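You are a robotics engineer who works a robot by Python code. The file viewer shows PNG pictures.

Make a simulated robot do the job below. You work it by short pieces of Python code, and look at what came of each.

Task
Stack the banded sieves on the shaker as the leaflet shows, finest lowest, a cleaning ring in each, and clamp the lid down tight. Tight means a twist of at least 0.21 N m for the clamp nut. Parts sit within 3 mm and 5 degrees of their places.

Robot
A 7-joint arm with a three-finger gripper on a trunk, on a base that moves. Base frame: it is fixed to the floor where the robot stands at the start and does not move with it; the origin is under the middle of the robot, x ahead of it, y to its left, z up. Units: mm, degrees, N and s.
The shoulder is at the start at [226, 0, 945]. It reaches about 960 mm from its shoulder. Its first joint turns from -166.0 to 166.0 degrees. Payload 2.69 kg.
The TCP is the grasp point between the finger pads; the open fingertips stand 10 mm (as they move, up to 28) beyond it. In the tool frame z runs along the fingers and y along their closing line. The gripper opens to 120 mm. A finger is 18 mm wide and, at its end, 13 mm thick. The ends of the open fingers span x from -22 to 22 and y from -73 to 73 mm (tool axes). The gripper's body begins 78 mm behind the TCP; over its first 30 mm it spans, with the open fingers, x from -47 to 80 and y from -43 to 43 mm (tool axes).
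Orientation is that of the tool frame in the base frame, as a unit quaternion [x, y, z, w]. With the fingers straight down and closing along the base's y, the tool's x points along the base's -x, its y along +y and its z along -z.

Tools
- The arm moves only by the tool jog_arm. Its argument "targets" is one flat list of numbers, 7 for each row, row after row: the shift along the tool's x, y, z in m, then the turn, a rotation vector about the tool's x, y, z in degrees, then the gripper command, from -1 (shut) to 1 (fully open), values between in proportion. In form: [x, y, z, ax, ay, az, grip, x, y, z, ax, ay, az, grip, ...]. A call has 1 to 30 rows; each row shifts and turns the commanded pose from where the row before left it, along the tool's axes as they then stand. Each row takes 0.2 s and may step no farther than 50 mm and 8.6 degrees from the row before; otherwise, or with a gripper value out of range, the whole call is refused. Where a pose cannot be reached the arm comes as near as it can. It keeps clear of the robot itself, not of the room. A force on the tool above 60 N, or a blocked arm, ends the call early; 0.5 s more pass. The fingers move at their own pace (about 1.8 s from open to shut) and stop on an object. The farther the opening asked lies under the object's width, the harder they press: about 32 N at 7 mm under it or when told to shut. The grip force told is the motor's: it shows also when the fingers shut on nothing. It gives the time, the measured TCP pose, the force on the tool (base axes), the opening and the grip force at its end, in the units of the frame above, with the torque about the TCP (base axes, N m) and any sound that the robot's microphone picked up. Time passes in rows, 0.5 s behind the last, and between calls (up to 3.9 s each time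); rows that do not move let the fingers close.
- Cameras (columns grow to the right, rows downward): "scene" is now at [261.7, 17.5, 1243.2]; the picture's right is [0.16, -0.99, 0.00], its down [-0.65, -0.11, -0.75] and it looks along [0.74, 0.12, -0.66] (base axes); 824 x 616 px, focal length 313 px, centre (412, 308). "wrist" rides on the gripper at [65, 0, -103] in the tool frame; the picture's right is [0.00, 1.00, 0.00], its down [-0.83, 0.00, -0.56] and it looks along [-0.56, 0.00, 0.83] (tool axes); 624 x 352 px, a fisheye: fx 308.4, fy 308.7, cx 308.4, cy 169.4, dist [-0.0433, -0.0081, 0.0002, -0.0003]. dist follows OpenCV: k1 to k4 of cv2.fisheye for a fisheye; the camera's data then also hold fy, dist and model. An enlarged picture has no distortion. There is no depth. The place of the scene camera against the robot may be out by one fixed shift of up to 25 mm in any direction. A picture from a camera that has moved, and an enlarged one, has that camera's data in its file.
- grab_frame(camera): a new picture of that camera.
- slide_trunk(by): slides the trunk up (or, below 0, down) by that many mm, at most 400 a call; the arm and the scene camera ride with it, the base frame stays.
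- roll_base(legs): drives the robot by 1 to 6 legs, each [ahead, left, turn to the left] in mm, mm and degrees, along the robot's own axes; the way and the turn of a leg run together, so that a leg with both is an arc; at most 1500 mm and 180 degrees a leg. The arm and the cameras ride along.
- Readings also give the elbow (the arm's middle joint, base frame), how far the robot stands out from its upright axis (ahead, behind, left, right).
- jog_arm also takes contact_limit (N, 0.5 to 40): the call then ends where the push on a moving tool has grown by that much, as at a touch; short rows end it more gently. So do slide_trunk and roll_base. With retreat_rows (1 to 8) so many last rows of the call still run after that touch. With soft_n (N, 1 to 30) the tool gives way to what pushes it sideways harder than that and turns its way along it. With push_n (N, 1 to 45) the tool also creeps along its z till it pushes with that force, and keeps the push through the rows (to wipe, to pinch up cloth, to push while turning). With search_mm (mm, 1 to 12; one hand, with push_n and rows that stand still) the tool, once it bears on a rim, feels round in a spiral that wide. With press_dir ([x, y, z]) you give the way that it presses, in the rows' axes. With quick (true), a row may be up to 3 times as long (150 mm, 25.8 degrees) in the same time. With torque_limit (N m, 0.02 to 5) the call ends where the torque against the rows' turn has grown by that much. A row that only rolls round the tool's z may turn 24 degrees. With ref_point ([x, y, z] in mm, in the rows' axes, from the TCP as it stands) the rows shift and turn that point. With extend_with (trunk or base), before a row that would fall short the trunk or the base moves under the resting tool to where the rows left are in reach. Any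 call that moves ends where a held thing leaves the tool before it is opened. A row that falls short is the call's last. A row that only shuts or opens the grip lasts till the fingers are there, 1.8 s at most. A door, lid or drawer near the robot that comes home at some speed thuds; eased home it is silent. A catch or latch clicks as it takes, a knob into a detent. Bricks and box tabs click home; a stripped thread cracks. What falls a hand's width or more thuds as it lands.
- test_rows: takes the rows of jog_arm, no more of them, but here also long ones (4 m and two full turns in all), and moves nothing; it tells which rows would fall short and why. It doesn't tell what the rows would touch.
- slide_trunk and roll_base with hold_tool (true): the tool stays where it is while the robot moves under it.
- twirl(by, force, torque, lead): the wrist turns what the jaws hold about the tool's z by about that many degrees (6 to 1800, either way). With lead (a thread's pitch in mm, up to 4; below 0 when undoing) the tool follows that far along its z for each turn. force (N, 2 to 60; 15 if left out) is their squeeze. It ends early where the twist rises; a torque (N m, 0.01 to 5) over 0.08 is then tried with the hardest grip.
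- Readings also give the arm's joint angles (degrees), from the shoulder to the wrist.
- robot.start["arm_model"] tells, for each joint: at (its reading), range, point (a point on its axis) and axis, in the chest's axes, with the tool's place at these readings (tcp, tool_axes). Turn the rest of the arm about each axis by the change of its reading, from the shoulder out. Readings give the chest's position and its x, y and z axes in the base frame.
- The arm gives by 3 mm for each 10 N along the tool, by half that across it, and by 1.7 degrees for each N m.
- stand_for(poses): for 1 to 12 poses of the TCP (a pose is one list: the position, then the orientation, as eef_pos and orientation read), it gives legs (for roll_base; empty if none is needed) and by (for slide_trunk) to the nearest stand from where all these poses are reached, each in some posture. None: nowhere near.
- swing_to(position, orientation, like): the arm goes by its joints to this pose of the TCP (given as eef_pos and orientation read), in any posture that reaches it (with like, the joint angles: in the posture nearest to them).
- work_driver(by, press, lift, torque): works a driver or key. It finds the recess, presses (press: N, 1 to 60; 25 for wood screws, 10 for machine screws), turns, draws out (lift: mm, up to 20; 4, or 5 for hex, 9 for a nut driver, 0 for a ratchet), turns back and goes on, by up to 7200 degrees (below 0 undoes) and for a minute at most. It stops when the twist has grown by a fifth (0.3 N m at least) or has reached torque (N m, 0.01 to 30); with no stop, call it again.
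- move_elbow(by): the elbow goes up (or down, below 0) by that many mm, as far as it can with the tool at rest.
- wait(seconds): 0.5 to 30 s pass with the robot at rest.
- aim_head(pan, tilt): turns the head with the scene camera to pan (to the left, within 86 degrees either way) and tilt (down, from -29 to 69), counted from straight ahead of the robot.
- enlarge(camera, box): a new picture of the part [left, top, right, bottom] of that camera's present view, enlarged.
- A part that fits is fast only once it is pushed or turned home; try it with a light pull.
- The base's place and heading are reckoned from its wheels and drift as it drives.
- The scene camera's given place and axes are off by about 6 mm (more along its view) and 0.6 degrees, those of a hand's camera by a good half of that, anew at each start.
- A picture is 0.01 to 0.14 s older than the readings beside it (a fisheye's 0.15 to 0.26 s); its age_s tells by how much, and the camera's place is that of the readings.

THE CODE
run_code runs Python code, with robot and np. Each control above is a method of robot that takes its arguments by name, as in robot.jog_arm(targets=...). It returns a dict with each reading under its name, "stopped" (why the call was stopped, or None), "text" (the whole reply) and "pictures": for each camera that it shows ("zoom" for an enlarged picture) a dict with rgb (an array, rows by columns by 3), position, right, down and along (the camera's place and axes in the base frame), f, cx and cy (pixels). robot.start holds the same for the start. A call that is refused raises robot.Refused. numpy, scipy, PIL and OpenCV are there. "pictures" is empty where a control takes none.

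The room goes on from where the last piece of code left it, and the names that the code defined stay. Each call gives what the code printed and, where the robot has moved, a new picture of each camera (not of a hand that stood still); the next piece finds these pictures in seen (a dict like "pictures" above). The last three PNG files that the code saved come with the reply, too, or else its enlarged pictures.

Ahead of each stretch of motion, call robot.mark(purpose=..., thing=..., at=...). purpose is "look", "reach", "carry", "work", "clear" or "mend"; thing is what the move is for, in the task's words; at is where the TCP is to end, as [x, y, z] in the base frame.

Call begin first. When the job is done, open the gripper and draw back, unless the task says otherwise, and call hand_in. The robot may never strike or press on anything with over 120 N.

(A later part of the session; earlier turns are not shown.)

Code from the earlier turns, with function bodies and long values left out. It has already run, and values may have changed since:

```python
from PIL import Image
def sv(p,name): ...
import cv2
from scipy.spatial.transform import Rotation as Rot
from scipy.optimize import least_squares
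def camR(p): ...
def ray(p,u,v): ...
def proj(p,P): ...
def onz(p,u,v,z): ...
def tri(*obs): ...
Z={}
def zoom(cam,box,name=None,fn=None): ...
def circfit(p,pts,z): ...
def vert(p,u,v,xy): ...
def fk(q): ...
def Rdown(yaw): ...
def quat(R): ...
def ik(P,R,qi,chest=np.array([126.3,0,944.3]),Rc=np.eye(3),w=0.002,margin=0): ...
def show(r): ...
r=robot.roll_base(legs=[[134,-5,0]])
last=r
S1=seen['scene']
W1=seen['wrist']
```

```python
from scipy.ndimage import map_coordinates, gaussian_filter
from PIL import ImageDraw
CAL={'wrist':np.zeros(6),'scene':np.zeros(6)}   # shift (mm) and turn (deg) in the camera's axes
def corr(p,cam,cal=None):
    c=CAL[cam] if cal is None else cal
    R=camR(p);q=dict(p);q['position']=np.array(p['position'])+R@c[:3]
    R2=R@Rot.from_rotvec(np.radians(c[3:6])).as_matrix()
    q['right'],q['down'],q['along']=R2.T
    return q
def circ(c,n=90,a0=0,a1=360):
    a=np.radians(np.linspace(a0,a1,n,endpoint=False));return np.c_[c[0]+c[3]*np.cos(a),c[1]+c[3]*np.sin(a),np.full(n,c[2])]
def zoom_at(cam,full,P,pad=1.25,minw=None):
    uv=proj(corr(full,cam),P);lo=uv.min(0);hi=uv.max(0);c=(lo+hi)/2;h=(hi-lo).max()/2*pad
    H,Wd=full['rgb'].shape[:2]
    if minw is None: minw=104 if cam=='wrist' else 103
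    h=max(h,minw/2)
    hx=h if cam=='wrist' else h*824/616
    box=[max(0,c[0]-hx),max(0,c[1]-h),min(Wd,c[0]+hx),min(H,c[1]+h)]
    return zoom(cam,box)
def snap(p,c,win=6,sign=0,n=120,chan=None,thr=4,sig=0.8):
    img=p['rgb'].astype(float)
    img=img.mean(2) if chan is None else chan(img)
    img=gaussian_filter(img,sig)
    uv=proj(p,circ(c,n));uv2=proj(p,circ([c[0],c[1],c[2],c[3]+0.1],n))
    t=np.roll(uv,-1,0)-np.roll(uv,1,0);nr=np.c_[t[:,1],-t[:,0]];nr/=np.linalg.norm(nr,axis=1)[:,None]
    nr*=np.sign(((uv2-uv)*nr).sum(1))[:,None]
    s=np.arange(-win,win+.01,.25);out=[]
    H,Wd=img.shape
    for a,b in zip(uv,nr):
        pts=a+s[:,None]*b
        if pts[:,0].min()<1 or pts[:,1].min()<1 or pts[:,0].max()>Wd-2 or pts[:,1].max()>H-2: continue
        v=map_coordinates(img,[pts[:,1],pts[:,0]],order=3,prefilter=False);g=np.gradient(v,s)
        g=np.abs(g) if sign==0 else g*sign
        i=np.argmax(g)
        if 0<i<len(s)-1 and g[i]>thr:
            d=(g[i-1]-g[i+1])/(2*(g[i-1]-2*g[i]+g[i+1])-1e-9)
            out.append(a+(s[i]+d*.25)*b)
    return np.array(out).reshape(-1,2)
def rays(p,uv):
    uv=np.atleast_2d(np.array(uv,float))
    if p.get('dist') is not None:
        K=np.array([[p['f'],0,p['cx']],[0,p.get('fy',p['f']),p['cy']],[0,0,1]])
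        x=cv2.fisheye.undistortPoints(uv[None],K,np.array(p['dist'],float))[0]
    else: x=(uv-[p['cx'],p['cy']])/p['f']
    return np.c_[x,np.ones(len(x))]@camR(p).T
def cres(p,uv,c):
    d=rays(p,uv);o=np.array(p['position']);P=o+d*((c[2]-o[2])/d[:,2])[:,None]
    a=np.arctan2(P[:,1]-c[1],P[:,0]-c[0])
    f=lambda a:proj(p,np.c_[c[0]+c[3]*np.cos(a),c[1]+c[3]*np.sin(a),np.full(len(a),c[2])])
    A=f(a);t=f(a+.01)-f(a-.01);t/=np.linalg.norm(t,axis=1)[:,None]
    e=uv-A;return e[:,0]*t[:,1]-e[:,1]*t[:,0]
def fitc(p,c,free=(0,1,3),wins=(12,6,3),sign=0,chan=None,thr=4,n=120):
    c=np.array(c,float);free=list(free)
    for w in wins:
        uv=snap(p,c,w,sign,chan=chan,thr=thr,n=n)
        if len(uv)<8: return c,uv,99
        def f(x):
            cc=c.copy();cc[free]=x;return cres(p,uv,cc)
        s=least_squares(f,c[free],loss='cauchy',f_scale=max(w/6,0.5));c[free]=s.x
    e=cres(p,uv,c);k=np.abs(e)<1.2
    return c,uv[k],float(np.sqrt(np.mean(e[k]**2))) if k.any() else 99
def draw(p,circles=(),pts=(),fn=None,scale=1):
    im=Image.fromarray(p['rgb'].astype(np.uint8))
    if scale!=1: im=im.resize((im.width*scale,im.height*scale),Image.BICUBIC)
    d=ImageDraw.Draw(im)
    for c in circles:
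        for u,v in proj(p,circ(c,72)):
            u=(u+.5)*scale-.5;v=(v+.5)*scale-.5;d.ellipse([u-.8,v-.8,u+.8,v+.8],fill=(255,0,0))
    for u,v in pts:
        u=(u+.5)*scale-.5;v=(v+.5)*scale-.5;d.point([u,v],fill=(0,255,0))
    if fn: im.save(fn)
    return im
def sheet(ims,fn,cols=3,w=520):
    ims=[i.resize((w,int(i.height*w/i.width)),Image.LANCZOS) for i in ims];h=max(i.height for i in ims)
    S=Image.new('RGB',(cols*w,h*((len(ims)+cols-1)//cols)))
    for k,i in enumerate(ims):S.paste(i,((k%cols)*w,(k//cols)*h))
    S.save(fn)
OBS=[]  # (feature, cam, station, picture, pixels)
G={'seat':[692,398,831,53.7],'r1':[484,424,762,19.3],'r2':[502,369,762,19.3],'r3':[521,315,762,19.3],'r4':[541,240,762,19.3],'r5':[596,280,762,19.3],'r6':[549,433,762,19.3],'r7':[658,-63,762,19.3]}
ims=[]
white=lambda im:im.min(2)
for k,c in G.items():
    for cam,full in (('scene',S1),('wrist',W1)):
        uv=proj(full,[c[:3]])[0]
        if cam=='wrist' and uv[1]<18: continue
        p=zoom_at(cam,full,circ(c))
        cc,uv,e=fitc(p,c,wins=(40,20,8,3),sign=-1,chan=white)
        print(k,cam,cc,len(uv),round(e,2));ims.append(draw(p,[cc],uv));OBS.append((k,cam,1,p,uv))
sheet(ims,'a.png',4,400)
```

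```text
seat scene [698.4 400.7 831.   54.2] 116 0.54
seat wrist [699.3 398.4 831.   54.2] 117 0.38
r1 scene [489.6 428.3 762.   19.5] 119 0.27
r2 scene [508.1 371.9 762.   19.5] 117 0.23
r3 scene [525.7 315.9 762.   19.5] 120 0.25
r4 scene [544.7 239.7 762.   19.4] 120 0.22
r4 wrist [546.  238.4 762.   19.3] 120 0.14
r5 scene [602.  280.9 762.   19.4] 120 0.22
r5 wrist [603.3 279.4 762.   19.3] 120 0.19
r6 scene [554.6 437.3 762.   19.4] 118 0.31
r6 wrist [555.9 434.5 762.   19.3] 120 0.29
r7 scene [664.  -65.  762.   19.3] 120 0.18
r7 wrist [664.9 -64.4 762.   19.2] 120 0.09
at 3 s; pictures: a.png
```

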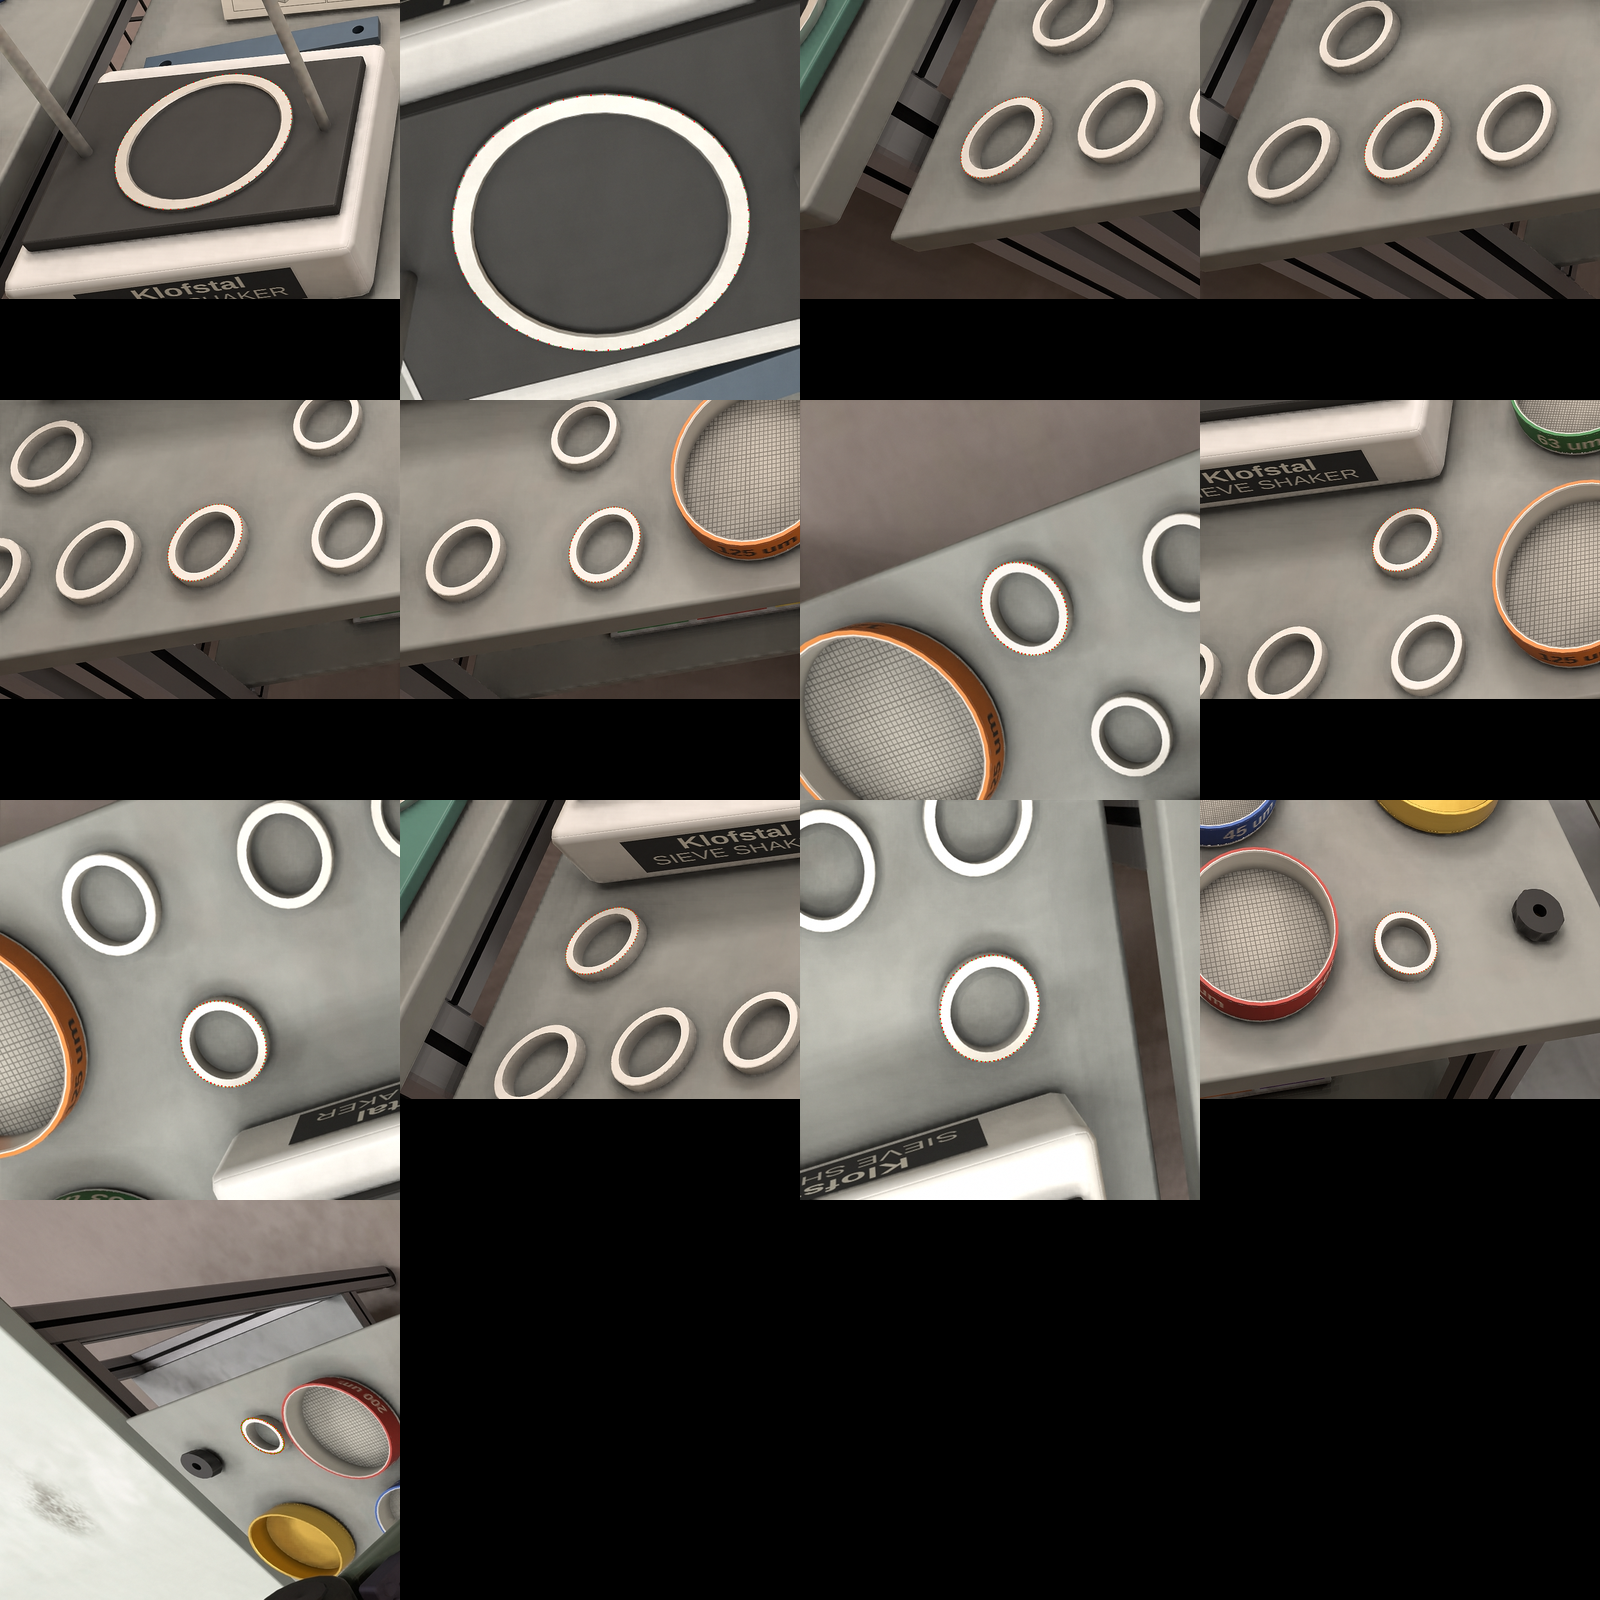

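```python
G.update({'orange':[602,165,780,48],'red':[653,28,780,48],'blue':[756,76,780,48],'green':[725,205,780,48],'purple':[866,232,780,48],'yellow':[905,-4,780,48],'pink':[1066,21,780,48],'pan':[794,-83,780,48]})
p=zoom_at('scene',S1,circ(G['orange']));draw(p,[G['orange']],fn='a.png');Z['s1orange']=p
p=zoom_at('wrist',W1,circ(G['purple']));draw(p,[G['purple']],fn='b.png');Z['w1purple']=p
p=zoom('scene',[375,270,515,375],'s1lid','c.png')
```

```text
at 3 s; pictures: a.png, b.png, c.png
```

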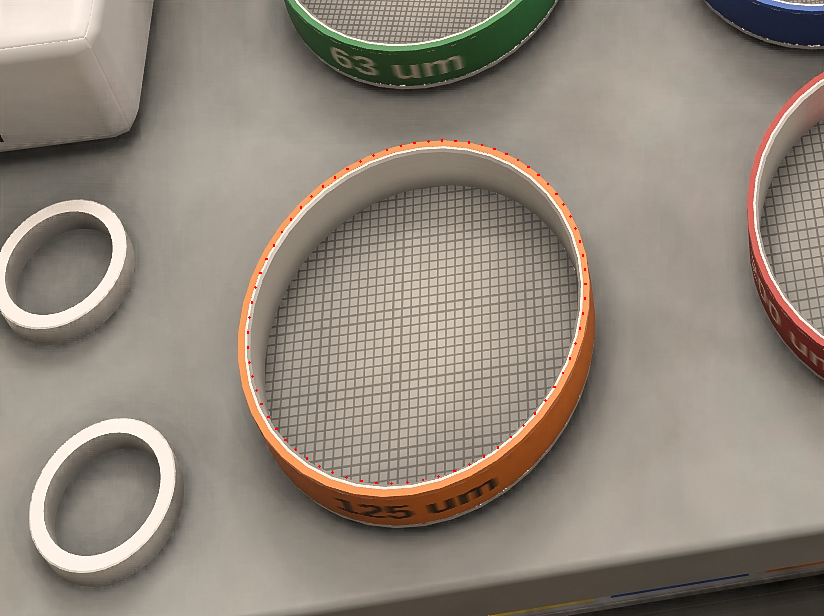

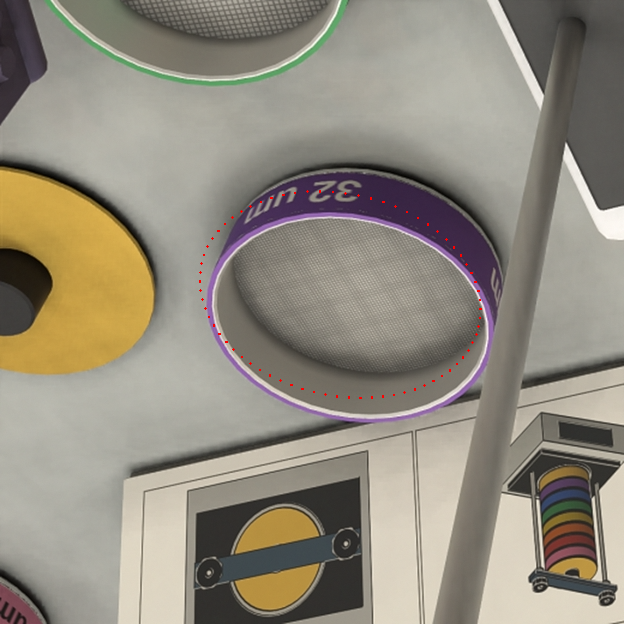

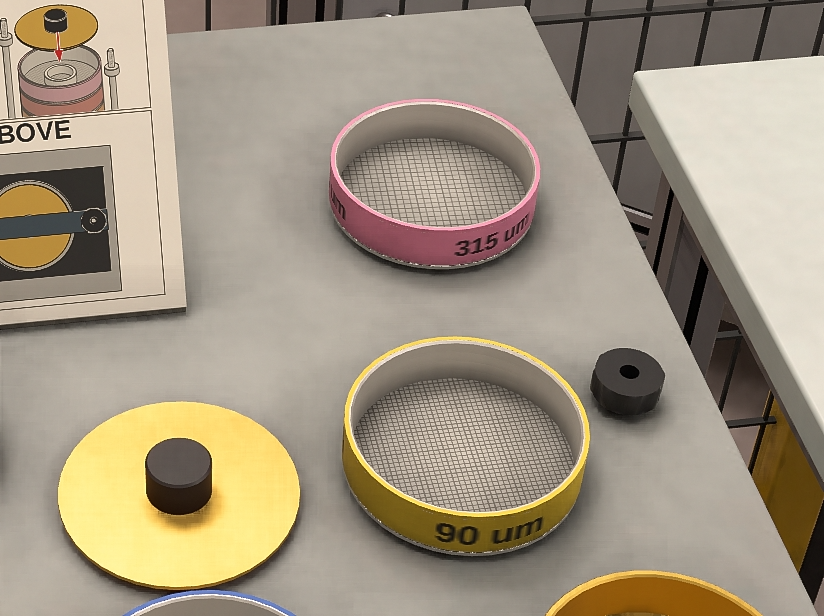

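```python
sat=lambda im:im.max(2)-im.min(2)
ims=[]
for k in ['orange','red','blue','green','purple','yellow','pink']:
    c=list(G[k]);c[3]=47
    for cam,full in (('scene',S1),('wrist',W1)):
        if cam=='wrist' and k in('blue','yellow'): continue
        p=zoom_at(cam,full,circ(c))
        best=None
        for dx in(-8,0,8,14):
          for dy in(-5,0,5):
            cc,uv,e=fitc(p,[c[0]+dx,c[1]+dy,780,47],free=(0,1),wins=(12,6),sign=1,chan=sat)
            cc,uv,e=fitc(p,cc,wins=(5,3),sign=1,chan=sat)
            if best is None or len(uv)>len(best[1]):best=(cc,uv,e)
        cc,uv,e=best
        print(k,cam,cc,len(uv),round(e,2));ims.append(draw(p,[cc],uv));OBS.append((k,cam,1,p,uv))
sheet(ims,'a.png',4,400)
```

```text
orange scene [600.4 165.5 780.   47.9] 120 0.36
orange wrist [601.4 165.6 780.   47.7] 120 0.19
red scene [653.9  28.  780.   47.8] 120 0.33
red wrist [654.7  29.1 780.   47.6] 120 0.17
blue scene [759.8  75.7 780.   47.8] 120 0.34
green scene [724.3 205.5 780.   47.9] 120 0.36
green wrist [725.6 205.3 780.   47.8] 120 0.19
purple scene [873.6 233.7 780.   47.8] 120 0.39
purple wrist [876.5 233.8 780.   48. ] 120 0.21
yellow scene [908.   -5.2 780.   47.4] 120 0.43
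pink scene [1071.8   19.8  780.    47.2] 120 0.49
pink wrist [1077.5   19.5  780.    47.5] 120 0.17
at 3 s; pictures: a.png
```

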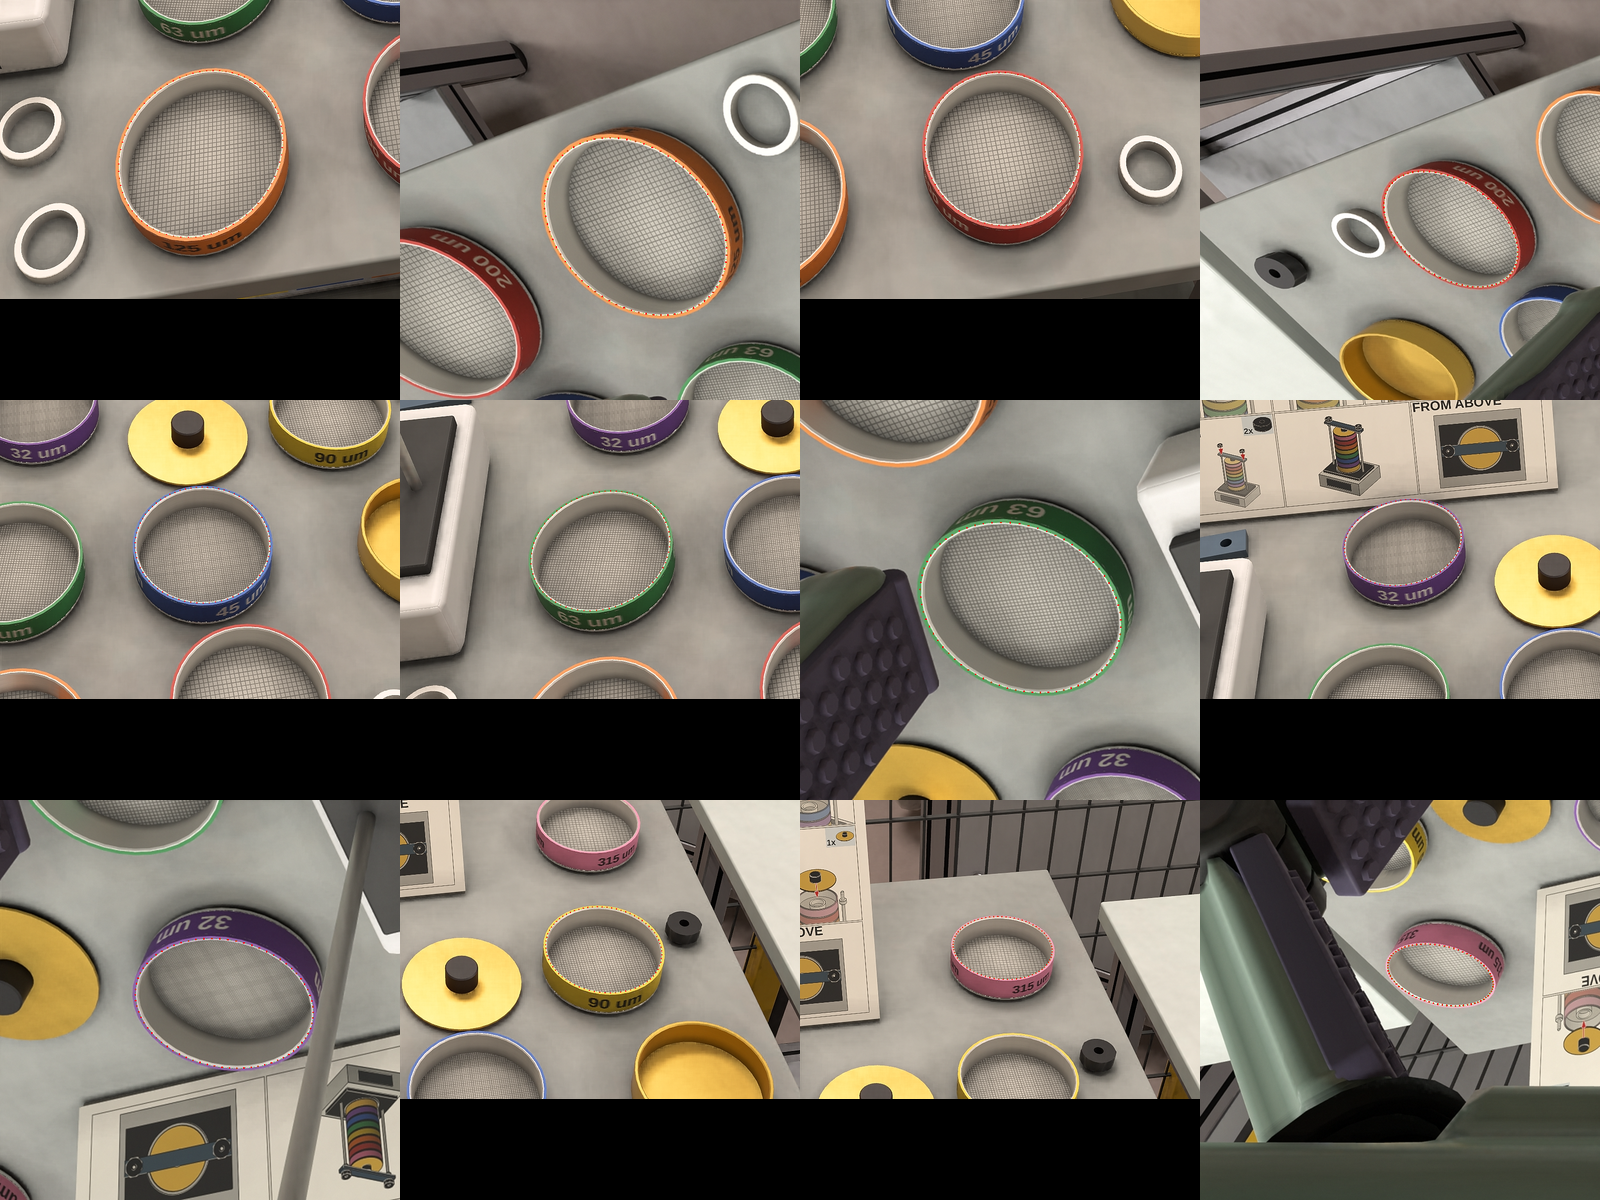

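```python
SV=['orange','red','blue','green','purple','yellow','pink']
for k in SV: G[k][3]=47.8
for k,cam,st,p,uv in OBS:
    if cam=='scene':
        G[k]=list(fitc(p,G[k],free=(0,1),wins=(3,))[0]) if False else G[k]
        d=rays(p,uv);o=p['position'];P=o+d*((G[k][2]-o[2])/d[:,2])[:,None]
        A=np.c_[2*P[:,:2],np.ones(len(P))];s=np.linalg.lstsq(A,(P[:,:2]**2).sum(1),rcond=None)[0];G[k][:2]=s[:2]
def group(k):
    if k in SV: return ('z_sv','r_sv')
    if k[0]=='r' and k[1:].isdigit(): return ('z_rg','r_rg')
    if k.startswith('st_'): return ('z_'+k,'r_sv')
    return ('z_'+k,'r_'+k)
STN={}
def station_fix(p,s):
    q=dict(p);q['position']=np.array(p['position'])+s[:3]
    R=Rot.from_rotvec(np.radians(s[3:])).as_matrix()@camR(p);q['right'],q['down'],q['along']=R.T;return q
def bundle(obs,verbose=True,sp=0.4,sr=0.06,extra=None):
    names={};x0=[]
    def add(n,v):
        if n not in names: names[n]=len(x0);x0.append(float(v))
        return names[n]
    for cam in('wrist','scene'):
        for i in range(6): add((cam,i),CAL[cam][i])
    idx=[];sts=[]
    for k,cam,st,p,uv in obs:
        zn,rn=group(k);fi=[add((k,0),G[k][0]),add((k,1),G[k][1]),add(zn,G[k][2]),add(rn,G[k][3])]
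        si=[add((cam,st,i),0) for i in range(6)]
        if (cam,st) not in sts: sts.append((cam,st))
        idx.append((fi,[names[(cam,i)] for i in range(6)],si))
    x0=np.array(x0)
    sub=[uv[::max(1,len(uv)//24)] for *_,uv in obs]
    def rob(x,j):
        k,cam,st,p,uv=obs[j];fi,ci,si=idx[j]
        return cres(station_fix(corr(p,cam,x[ci]),x[si]),sub[j],x[fi])/0.8
    pri=np.zeros(len(x0))
    for cam,(a,b) in dict(wrist=(3.,.35),scene=(12.,.6)).items():
        for i in range(6): pri[names[(cam,i)]]=1/(a if i<3 else b)
    for cam,st in sts:
        for i in range(6): pri[names[(cam,st,i)]]=1/(sp if i<3 else sr)
    x=x0.copy()
    for it in range(5):
        H=np.diag(pri**2+1e-8);g=pri**2*x;tot=[]
        for j in range(len(obs)):
            ii=sum(idx[j],[]);e=rob(x,j);J=np.zeros((len(e),len(ii)))
            for m,i in enumerate(ii):
                y=x.copy();y[i]+=1e-3;J[:,m]=(rob(y,j)-e)/1e-3
            w=1/(1+(e/2)**2) if it>1 else np.ones(len(e))
            H[np.ix_(ii,ii)]+=J.T@(J*w[:,None]);g[ii]+=J.T@(w*e);tot.append(np.sqrt(np.mean(e**2))*.8)
        if extra:
            for n,(v,s) in extra.items():
                if n in names: i=names[n];H[i,i]+=1/s**2;g[i]+=(x[i]-v)/s**2
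        x=x-np.linalg.solve(H,g)
    sd=np.sqrt(np.diag(np.linalg.inv(H)))
    for cam in('wrist','scene'):
        ii=[names[(cam,i)] for i in range(6)];CAL[cam]=x[ii]
        if verbose: print(cam,np.round(x[ii],2).tolist(),'sd',np.round(sd[ii],2).tolist())
    done=set()
    for j,(k,*_) in enumerate(obs):
        G[k]=list(x[idx[j][0]])
        if verbose and k not in done: done.add(k);print(k,np.round(G[k],2).tolist(),'sd',np.round(sd[idx[j][0]],2).tolist())
    for cam,st in sts: STN[(cam,st)]=x[[names[(cam,st,i)] for i in range(6)]]
    if verbose: print('rms',np.round(tot,2).tolist())
bundle(OBS)
```

```text
wrist [0.01, 0.32, 0.01, 0.12, -0.16, -0.18] sd [2.98, 2.91, 2.93, 0.07, 0.17, 0.25]
scene [-0.98, 4.77, -1.43, 0.51, 0.25, -0.24] sd [10.43, 3.2, 6.81, 0.07, 0.24, 0.21]
seat [698.15, 397.02, 831.56, 54.04] sd [7.33, 3.39, 11.67, 1.66]
r1 [490.44, 423.31, 762.18, 19.34] sd [2.99, 3.58, 13.74, 0.59]
r2 [508.91, 367.53, 762.18, 19.34] sd [3.08, 2.97, 13.74, 0.59]
r3 [526.49, 312.07, 762.18, 19.34] sd [3.29, 3.26, 13.74, 0.59]
r4 [545.5, 236.45, 762.18, 19.34] sd [3.63, 4.74, 13.74, 0.59]
r5 [602.75, 277.66, 762.18, 19.34] sd [4.81, 3.87, 13.74, 0.59]
r6 [555.19, 432.71, 762.18, 19.34] sd [3.77, 3.77, 13.74, 0.59]
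r7 [665.37, -67.5, 762.18, 19.34] sd [6.8, 13.39, 13.74, 0.59]
orange [601.51, 163.07, 779.18, 47.97] sd [4.87, 6.67, 13.23, 1.47]
red [655.38, 25.66, 779.18, 47.97] sd [6.39, 10.62, 13.23, 1.47]
blue [762.04, 73.51, 779.18, 47.97] sd [9.28, 9.3, 13.23, 1.47]
green [725.89, 203.32, 779.18, 47.97] sd [8.15, 5.71, 13.23, 1.47]
purple [876.67, 232.13, 779.18, 47.97] sd [12.55, 5.26, 13.23, 1.47]
yellow [912.32, -7.73, 779.18, 47.97] sd [13.74, 11.79, 13.23, 1.47]
pink [1079.02, 17.32, 779.18, 47.97] sd [18.72, 11.28, 13.23, 1.47]
rms [0.4, 0.37, 0.26, 0.22, 0.26, 0.2, 0.19, 0.22, 0.29, 0.28, 0.41, 0.24, 0.13, 0.2, 0.24, 0.17, 0.24, 0.32, 0.2, 0.17, 0.32, 0.33, 0.2, 0.29, 0.36]
at 3 s; pictures: none, as the robot has not moved
```

```python
from scipy.spatial.transform import Slerp
from scipy.interpolate import PchipInterpolator
def pose(r=None):
    r=r or last
    return np.array(r['eef_pos'],float),Rot.from_quat(r['orientation']).as_matrix()
def g_of(w): return float(np.clip(w/60-1,-1,1))
GRIP=[1.0]
def rows_from(seq,start=None):
    P,R=start or pose();rows=[]
    for P2,R2,g in seq:
        rows+=list(R.T@(np.array(P2)-P)/1000)+list(np.degrees(Rot.from_matrix(R.T@R2).as_rotvec()))+[float(g)]
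        P,R=np.array(P2,float),R2
    return [float(v) for v in rows]
def plan(wps,v=42,w=8.0,acc=14,blend=25,vend=None,start=None):
    # wps: (P,R or None,grip or None[,speed]); corners rounded, speed eased; v in mm a row
    P0,R0=start or pose();Ps=[P0];Rs=[R0];gs=[GRIP[0]];vs=[]
    for wp in wps:
        Ps.append(np.array(wp[0],float));Rs.append(Rs[-1] if wp[1] is None else wp[1]);gs.append(gs[-1] if wp[2] is None else wp[2]);vs.append(wp[3] if len(wp)>3 else v)
    rv=[Rot.from_matrix(R@R0.T).as_rotvec() for R in Rs]
    L=[max(np.linalg.norm(Ps[i+1]-Ps[i]),np.degrees(Rot.from_matrix(Rs[i+1]@Rs[i].T).magnitude())*vs[i]/w,1e-3) for i in range(len(wps))]
    s=np.r_[0,np.cumsum(L)];N=max(int(s[-1]*2),20)+1;ss=np.linspace(0,s[-1],N);ds=ss[1]
    Pd=np.array([np.interp(ss,s,np.array(Ps)[:,i]) for i in range(3)]).T
    k=int(min(blend,s[-1]/2.5)/ds)
    if k>0 and len(wps)>1:
        ext=np.r_[2*Pd[0]-Pd[k:0:-1],Pd,2*Pd[-1]-Pd[-2:-k-2:-1]];ker=np.bartlett(2*k+3)[1:-1];ker/=ker.sum()
        Pd=np.array([np.convolve(ext[:,i],ker,'valid') for i in range(3)]).T
    vv=np.array(vs,float)[np.clip(np.searchsorted(s,ss,side='right')-1,0,len(vs)-1)];vv[0]=vv[-1]=min(acc*0.25,vv.min())
    for i in range(1,N): vv[i]=min(vv[i],np.sqrt(vv[i-1]**2+2*acc*ds))
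    for i in range(N-2,-1,-1): vv[i]=min(vv[i],np.sqrt(vv[i+1]**2+2*acc*ds))
    t=np.r_[0,np.cumsum(2*ds/(vv[1:]+vv[:-1]))];n=int(np.ceil(t[-1]));sk=np.interp(np.linspace(0,t[-1],n+1)[1:],t,ss)
    sl=Slerp(s,Rot.from_matrix(np.array(Rs)))
    return [(np.array([np.interp(x,ss,Pd[:,i]) for i in range(3)]),sl(min(x,s[-1])).as_matrix(),float(np.interp(x,s,gs))) for x in sk]
def yaw_of(R): return float((np.degrees(np.arctan2(-R[1,0],-R[0,0]))))
def brief(r):
    P,R=pose(r)
    print('t',r['time'],'P',P,'yaw %.1f'%yaw_of(R),'zaxis',np.round(np.degrees(R[:2,2]),2).tolist(),'w',r['width'],'gf',r['grip_force'],'F',r['wrist_force'],'T',r['ft_torque'],'\n  q',r['joint angles'],'elbow',r['elbow'],'chest',r['chest position'],'stopped:',r['stopped'])
    known=('time','eef_pos','orientation','wrist_force','ft_torque','width','grip_force','joint angles','elbow','trunk travel','robot x','stands out','chest','head pan')
    for l in r['text'].split('\n'):
        if not l.startswith(known): print('  >>',l)
def run(seq,**kw):
    global last
    assert len(seq)<=30,len(seq)
    r=robot.jog_arm(targets=rows_from(seq),**kw);last=r;GRIP[0]=seq[-1][2];brief(r);return r
def test(seq,start=None):
    print(len(seq),'rows:',robot.test_rows(targets=rows_from(seq,start))['text'])
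p=zoom_at('scene',S1,circ(G['pan']))
cc,uv,e=fitc(corr(p,'scene'),[797,-88,779,49],free=(0,1),wins=(20,10,5));print(cc,len(uv),e);draw(corr(p,'scene'),[cc],uv,'a.png')
G['pan']=list(cc)
seq=plan([([650,170,1060],Rdown(-6),1),([cc[0],cc[1],900],Rdown(-12),1)],blend=80)
test(seq)
```

```text
[798.5 -85.1 779.   49. ] 28 0.6197981120841235
17 rows: every row is in reach
at 3 s; pictures: scene, wrist, a.png
```

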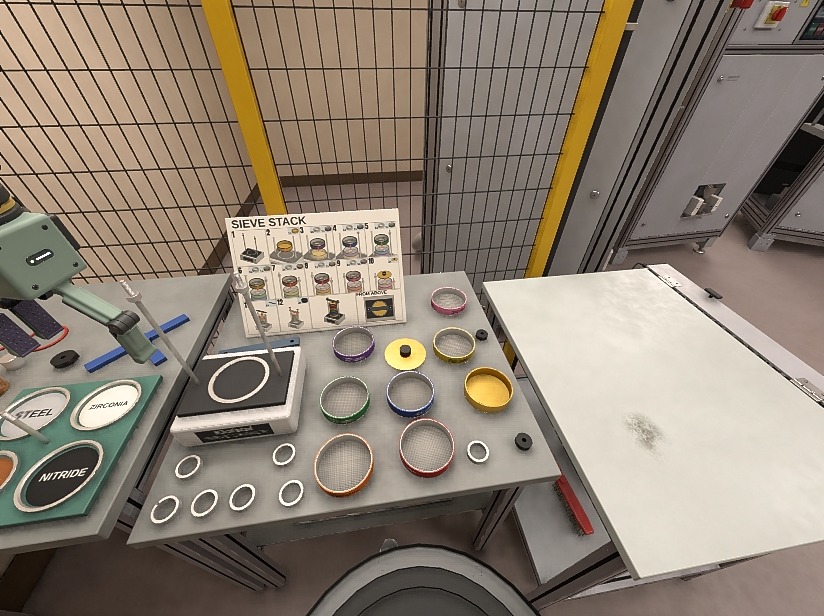

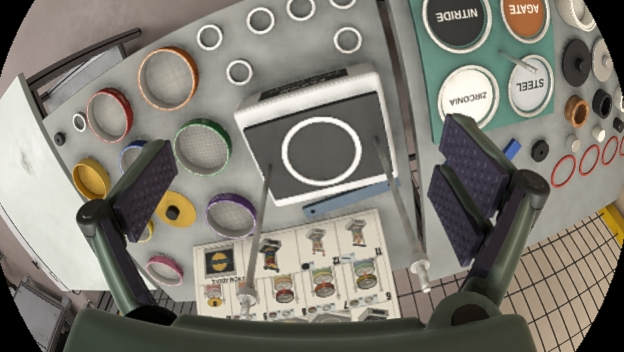

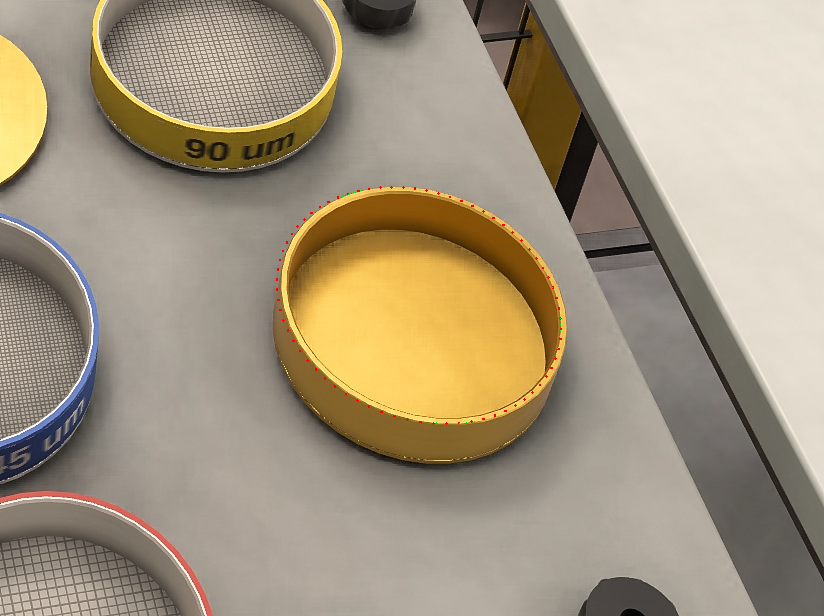

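```python
RL=np.array([676.,469]);RR=np.array([720.5,325.5])
for nm,xy in(('L',RL),('R',RR)):
    Z['s1rod'+nm]=zoom_at('scene',S1,circ([*xy,1055,10]));Z['w1rod'+nm]=zoom_at('wrist',W1,circ([*xy,1055,10]))
Z['s1nut1']=zoom_at('scene',S1,circ([697,-150,768,15]));Z['s1nut2']=zoom_at('scene',S1,circ([968,-72,768,15]));Z['s1lid']=zoom_at('scene',S1,circ([882,108,755,50]));Z['s1pan']=p
Z['s1bar']=zoom('scene',[195,290,335,395])
sheet([draw(Z[k]) for k in('s1rodL','w1rodL','s1rodR','w1rodR')],'a.png',2,624)
robot.mark(purpose='reach',thing='pan',at=[799,-86,900])
r=run(plan([([650,170,1060],Rdown(-6),1),([799,-86,900],Rdown(-12),1)],blend=80))
```

```text
t 7.1 P [799.  -86.8 901.1] yaw -11.8 zaxis [0.0, 0.0] w 120.1 gf 0.0 F [-0.8, 0.8, -0.7] T [0.02, -0.04, 0.01] 
  q [-47.6, 106.2, 85.9, 112.4, -106.5, -87.6, -53.2] elbow [618.2, 225.8, 1138.4] chest [258.3, -5.1, 1038.1] stopped: None
  >> joints allow a turn about the tool's z of: [220.0, -120.0]
at 7 s; pictures: scene, wrist, a.png
```

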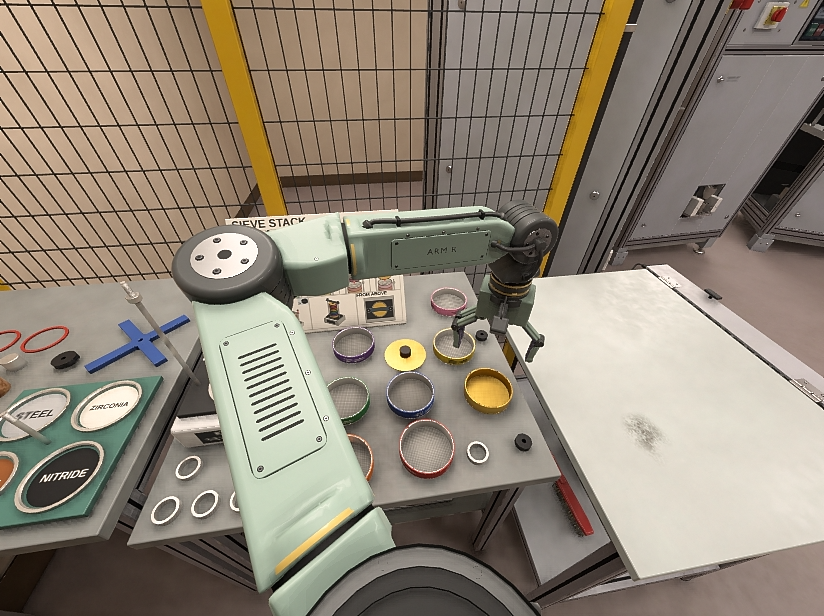

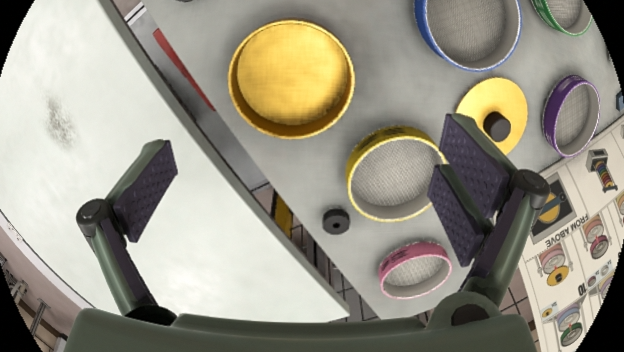

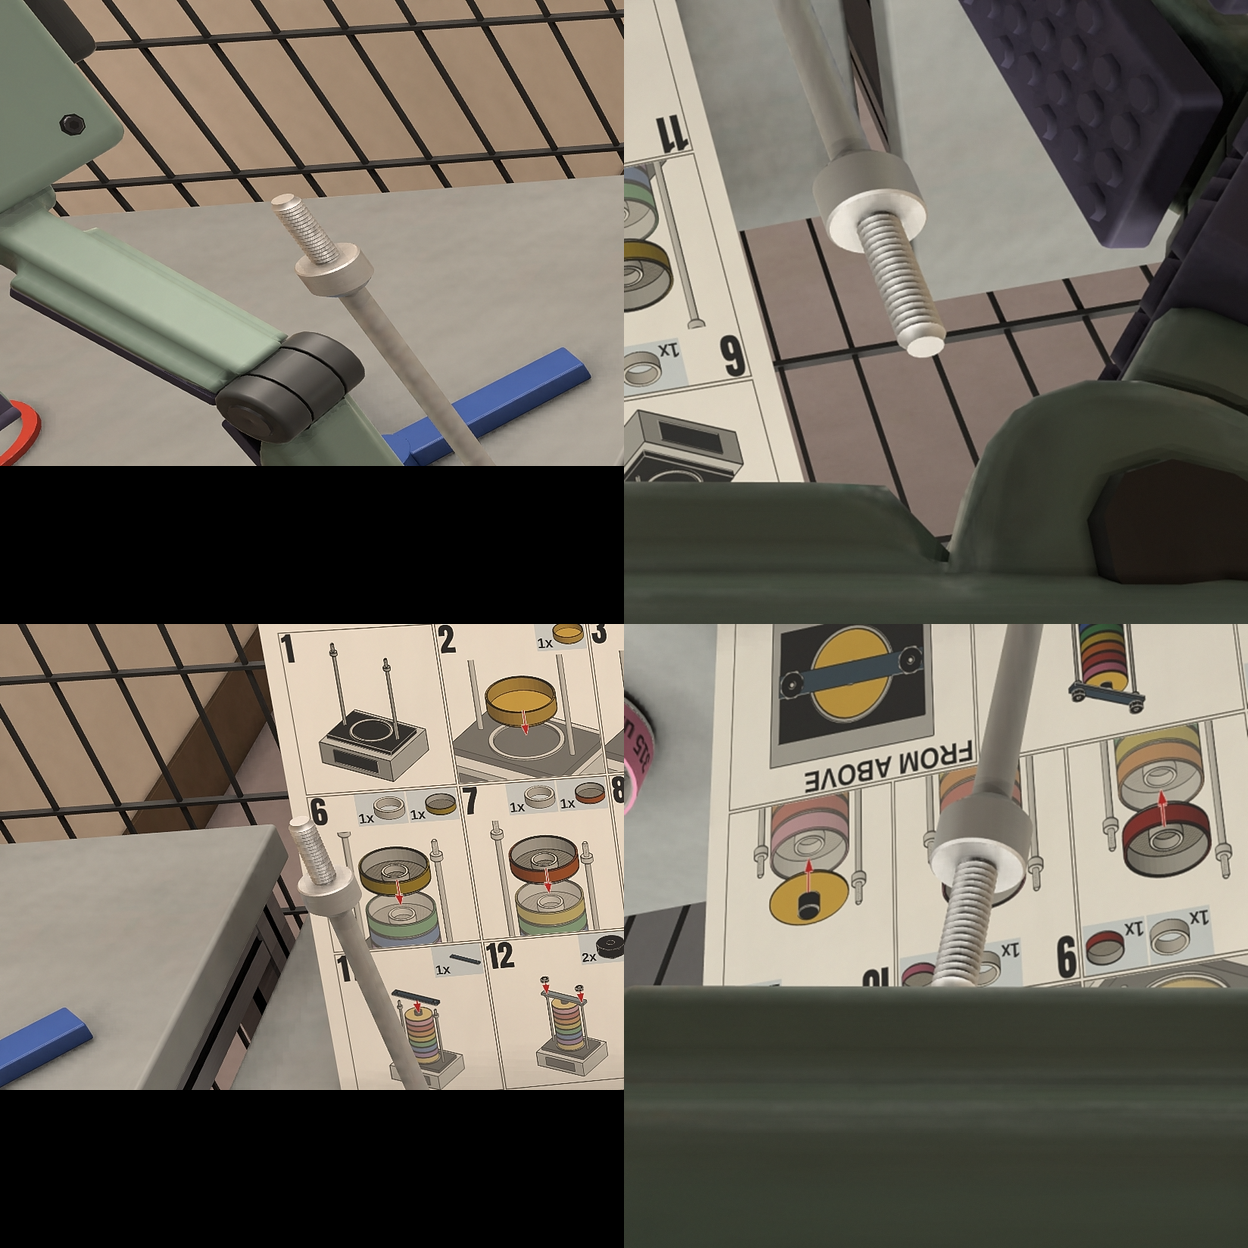

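```python
S2=seen['scene'];W2=seen['wrist'];P2,R2=pose()
p=zoom('scene',[400,190,630,370],'hand2')
pc=corr(p,'scene');im=draw(p);d=ImageDraw.Draw(im)
def tl(P,R,pts): return P+np.array(pts,float)@R.T
for z in(-78,-108,-150):
    uv=proj(pc,tl(P2,R2,[(40,-43,z),(40,43,z),(-47,43,z),(-47,-43,z),(40,-43,z)]));d.line([tuple(x) for x in uv],fill=(255,0,0))
for z,rr in((-235,50),):
    uv=proj(pc,tl(P2,R2,[(rr*np.cos(a),rr*np.sin(a),z) for a in np.linspace(0,6.29,40)]));d.line([tuple(x) for x in uv],fill=(0,255,255))
for q in[(0,-73,10),(0,73,10),(0,-60,10),(0,60,10),(65,0,-103),(80,0,-103)]:
    u,v=proj(pc,tl(P2,R2,[q]))[0];d.ellipse([u-2,v-2,u+2,v+2],fill=(255,255,0))
im.save('a.png')
zoom('scene',[430,265,570,370],'hand2b','b.png')
p=zoom_at('wrist',W2,circ(G['pan']));Z['w2pan']=p;draw(corr(p,'wrist'),[G['pan']],fn='c.png')
```

```text
at 7 s; pictures: a.png, b.png, c.png
```

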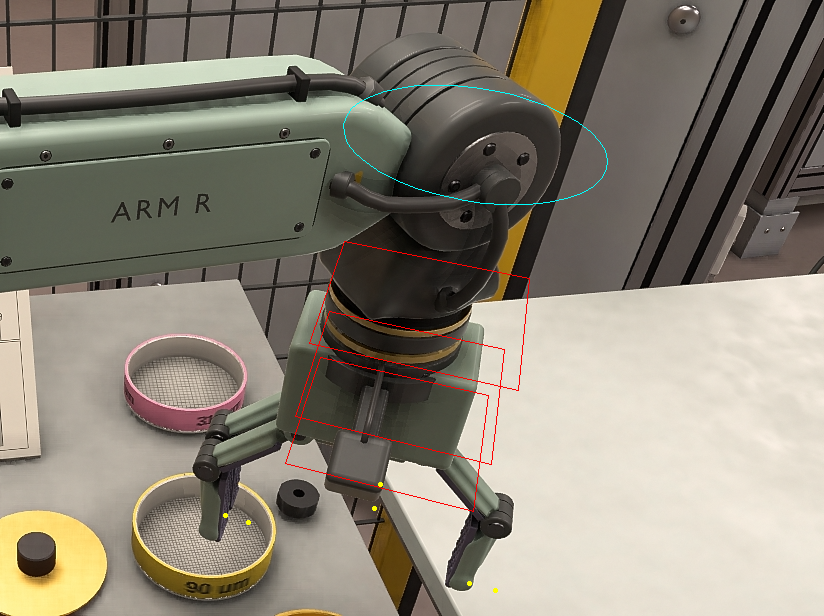

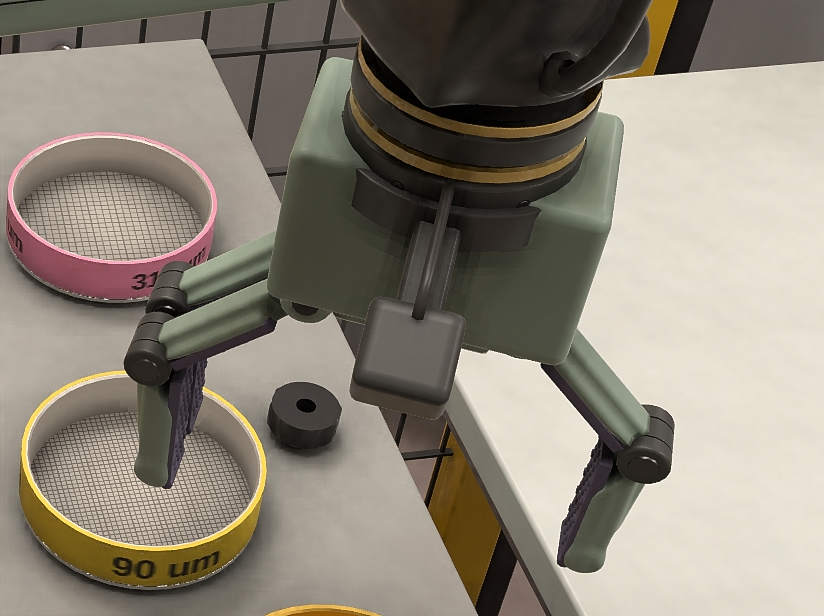

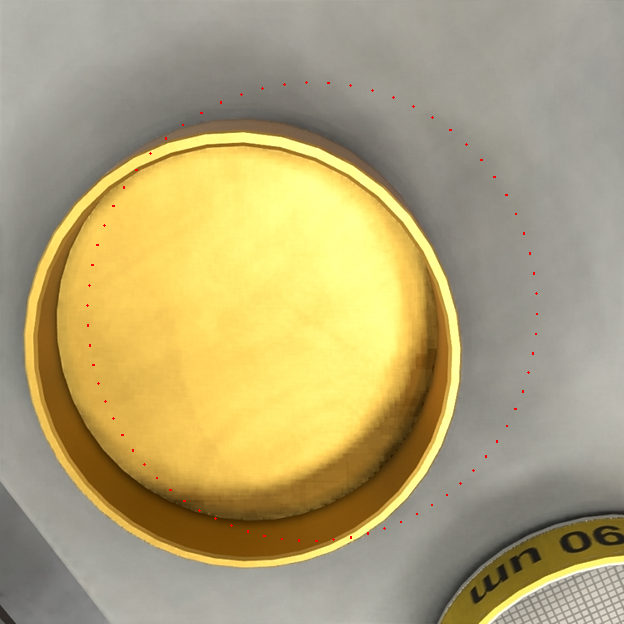

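```python
def search(p,c,sign,chan,span=20,step=7,free=(0,1,3),w0=12):
    best=None
    for dx in np.arange(-span,span+.1,step):
        for dy in np.arange(-span,span+.1,step):
            cc,uv,e=fitc(p,[c[0]+dx,c[1]+dy,c[2],c[3]],free=(0,1),wins=(w0,),sign=sign,chan=chan,n=40)
            if e==99: continue
            cc,uv,e=fitc(p,cc,free=free,wins=(w0*.7,3),sign=sign,chan=chan,n=40)
            if best is None or len(uv)-e>best[0]:best=(len(uv)-e,cc)
    return fitc(p,best[1],free=free,wins=(4,3),sign=sign,chan=chan)
ims=[];new=[]
for k in['blue','yellow','pink','purple']:
    c=list(G[k]);c[0]+=3;c[1]-=14
    p=zoom_at('wrist',W2,circ(c),pad=1.4);pc=corr(p,'wrist')
    cc,uv,e=search(pc,c,1,sat,span=14);print(k,cc,len(uv),e);ims.append(draw(pc,[cc],uv));new.append((k,'wrist',2,p,uv))
red=lambda im:im[...,0]*.5+im[...,1]*.5
p=Z['w2pan'];pc=corr(p,'wrist');cc,uv,e=search(pc,[802,-101,779,47.3],-1,red,span=2,step=2,w0=5);print(cc,len(uv),e);ims.append(draw(pc,[cc],uv));new.append(('pan','wrist',2,p,uv))
p=Z['s1pan'];pc=corr(p,'scene');cc,uv,e=search(pc,[798.5,-86,779,48.3],-1,red,span=1,step=1,w0=3);print(cc,len(uv),e);ims.append(draw(pc,[cc],uv));new.append(('pan','scene',1,p,uv))
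sheet(ims,'a.png',3,520)
```

```text
blue [766.6  55.1 779.2  46.9] 120 0.2460665512022021
yellow [914.3 -24.2 779.2  47.1] 100 0.3967583860125685
pink [1078.2    0.4  779.2   47. ] 120 0.5748493095520962
purple [878.  209.  779.2  46.5] 99 0.24845790179271576
[ 803.1 -101.9  779.    48.4] 120 0.3528845869847438
[799.  -86.7 779.   49.1] 119 0.3228378986810547
at 7 s; pictures: a.png
```

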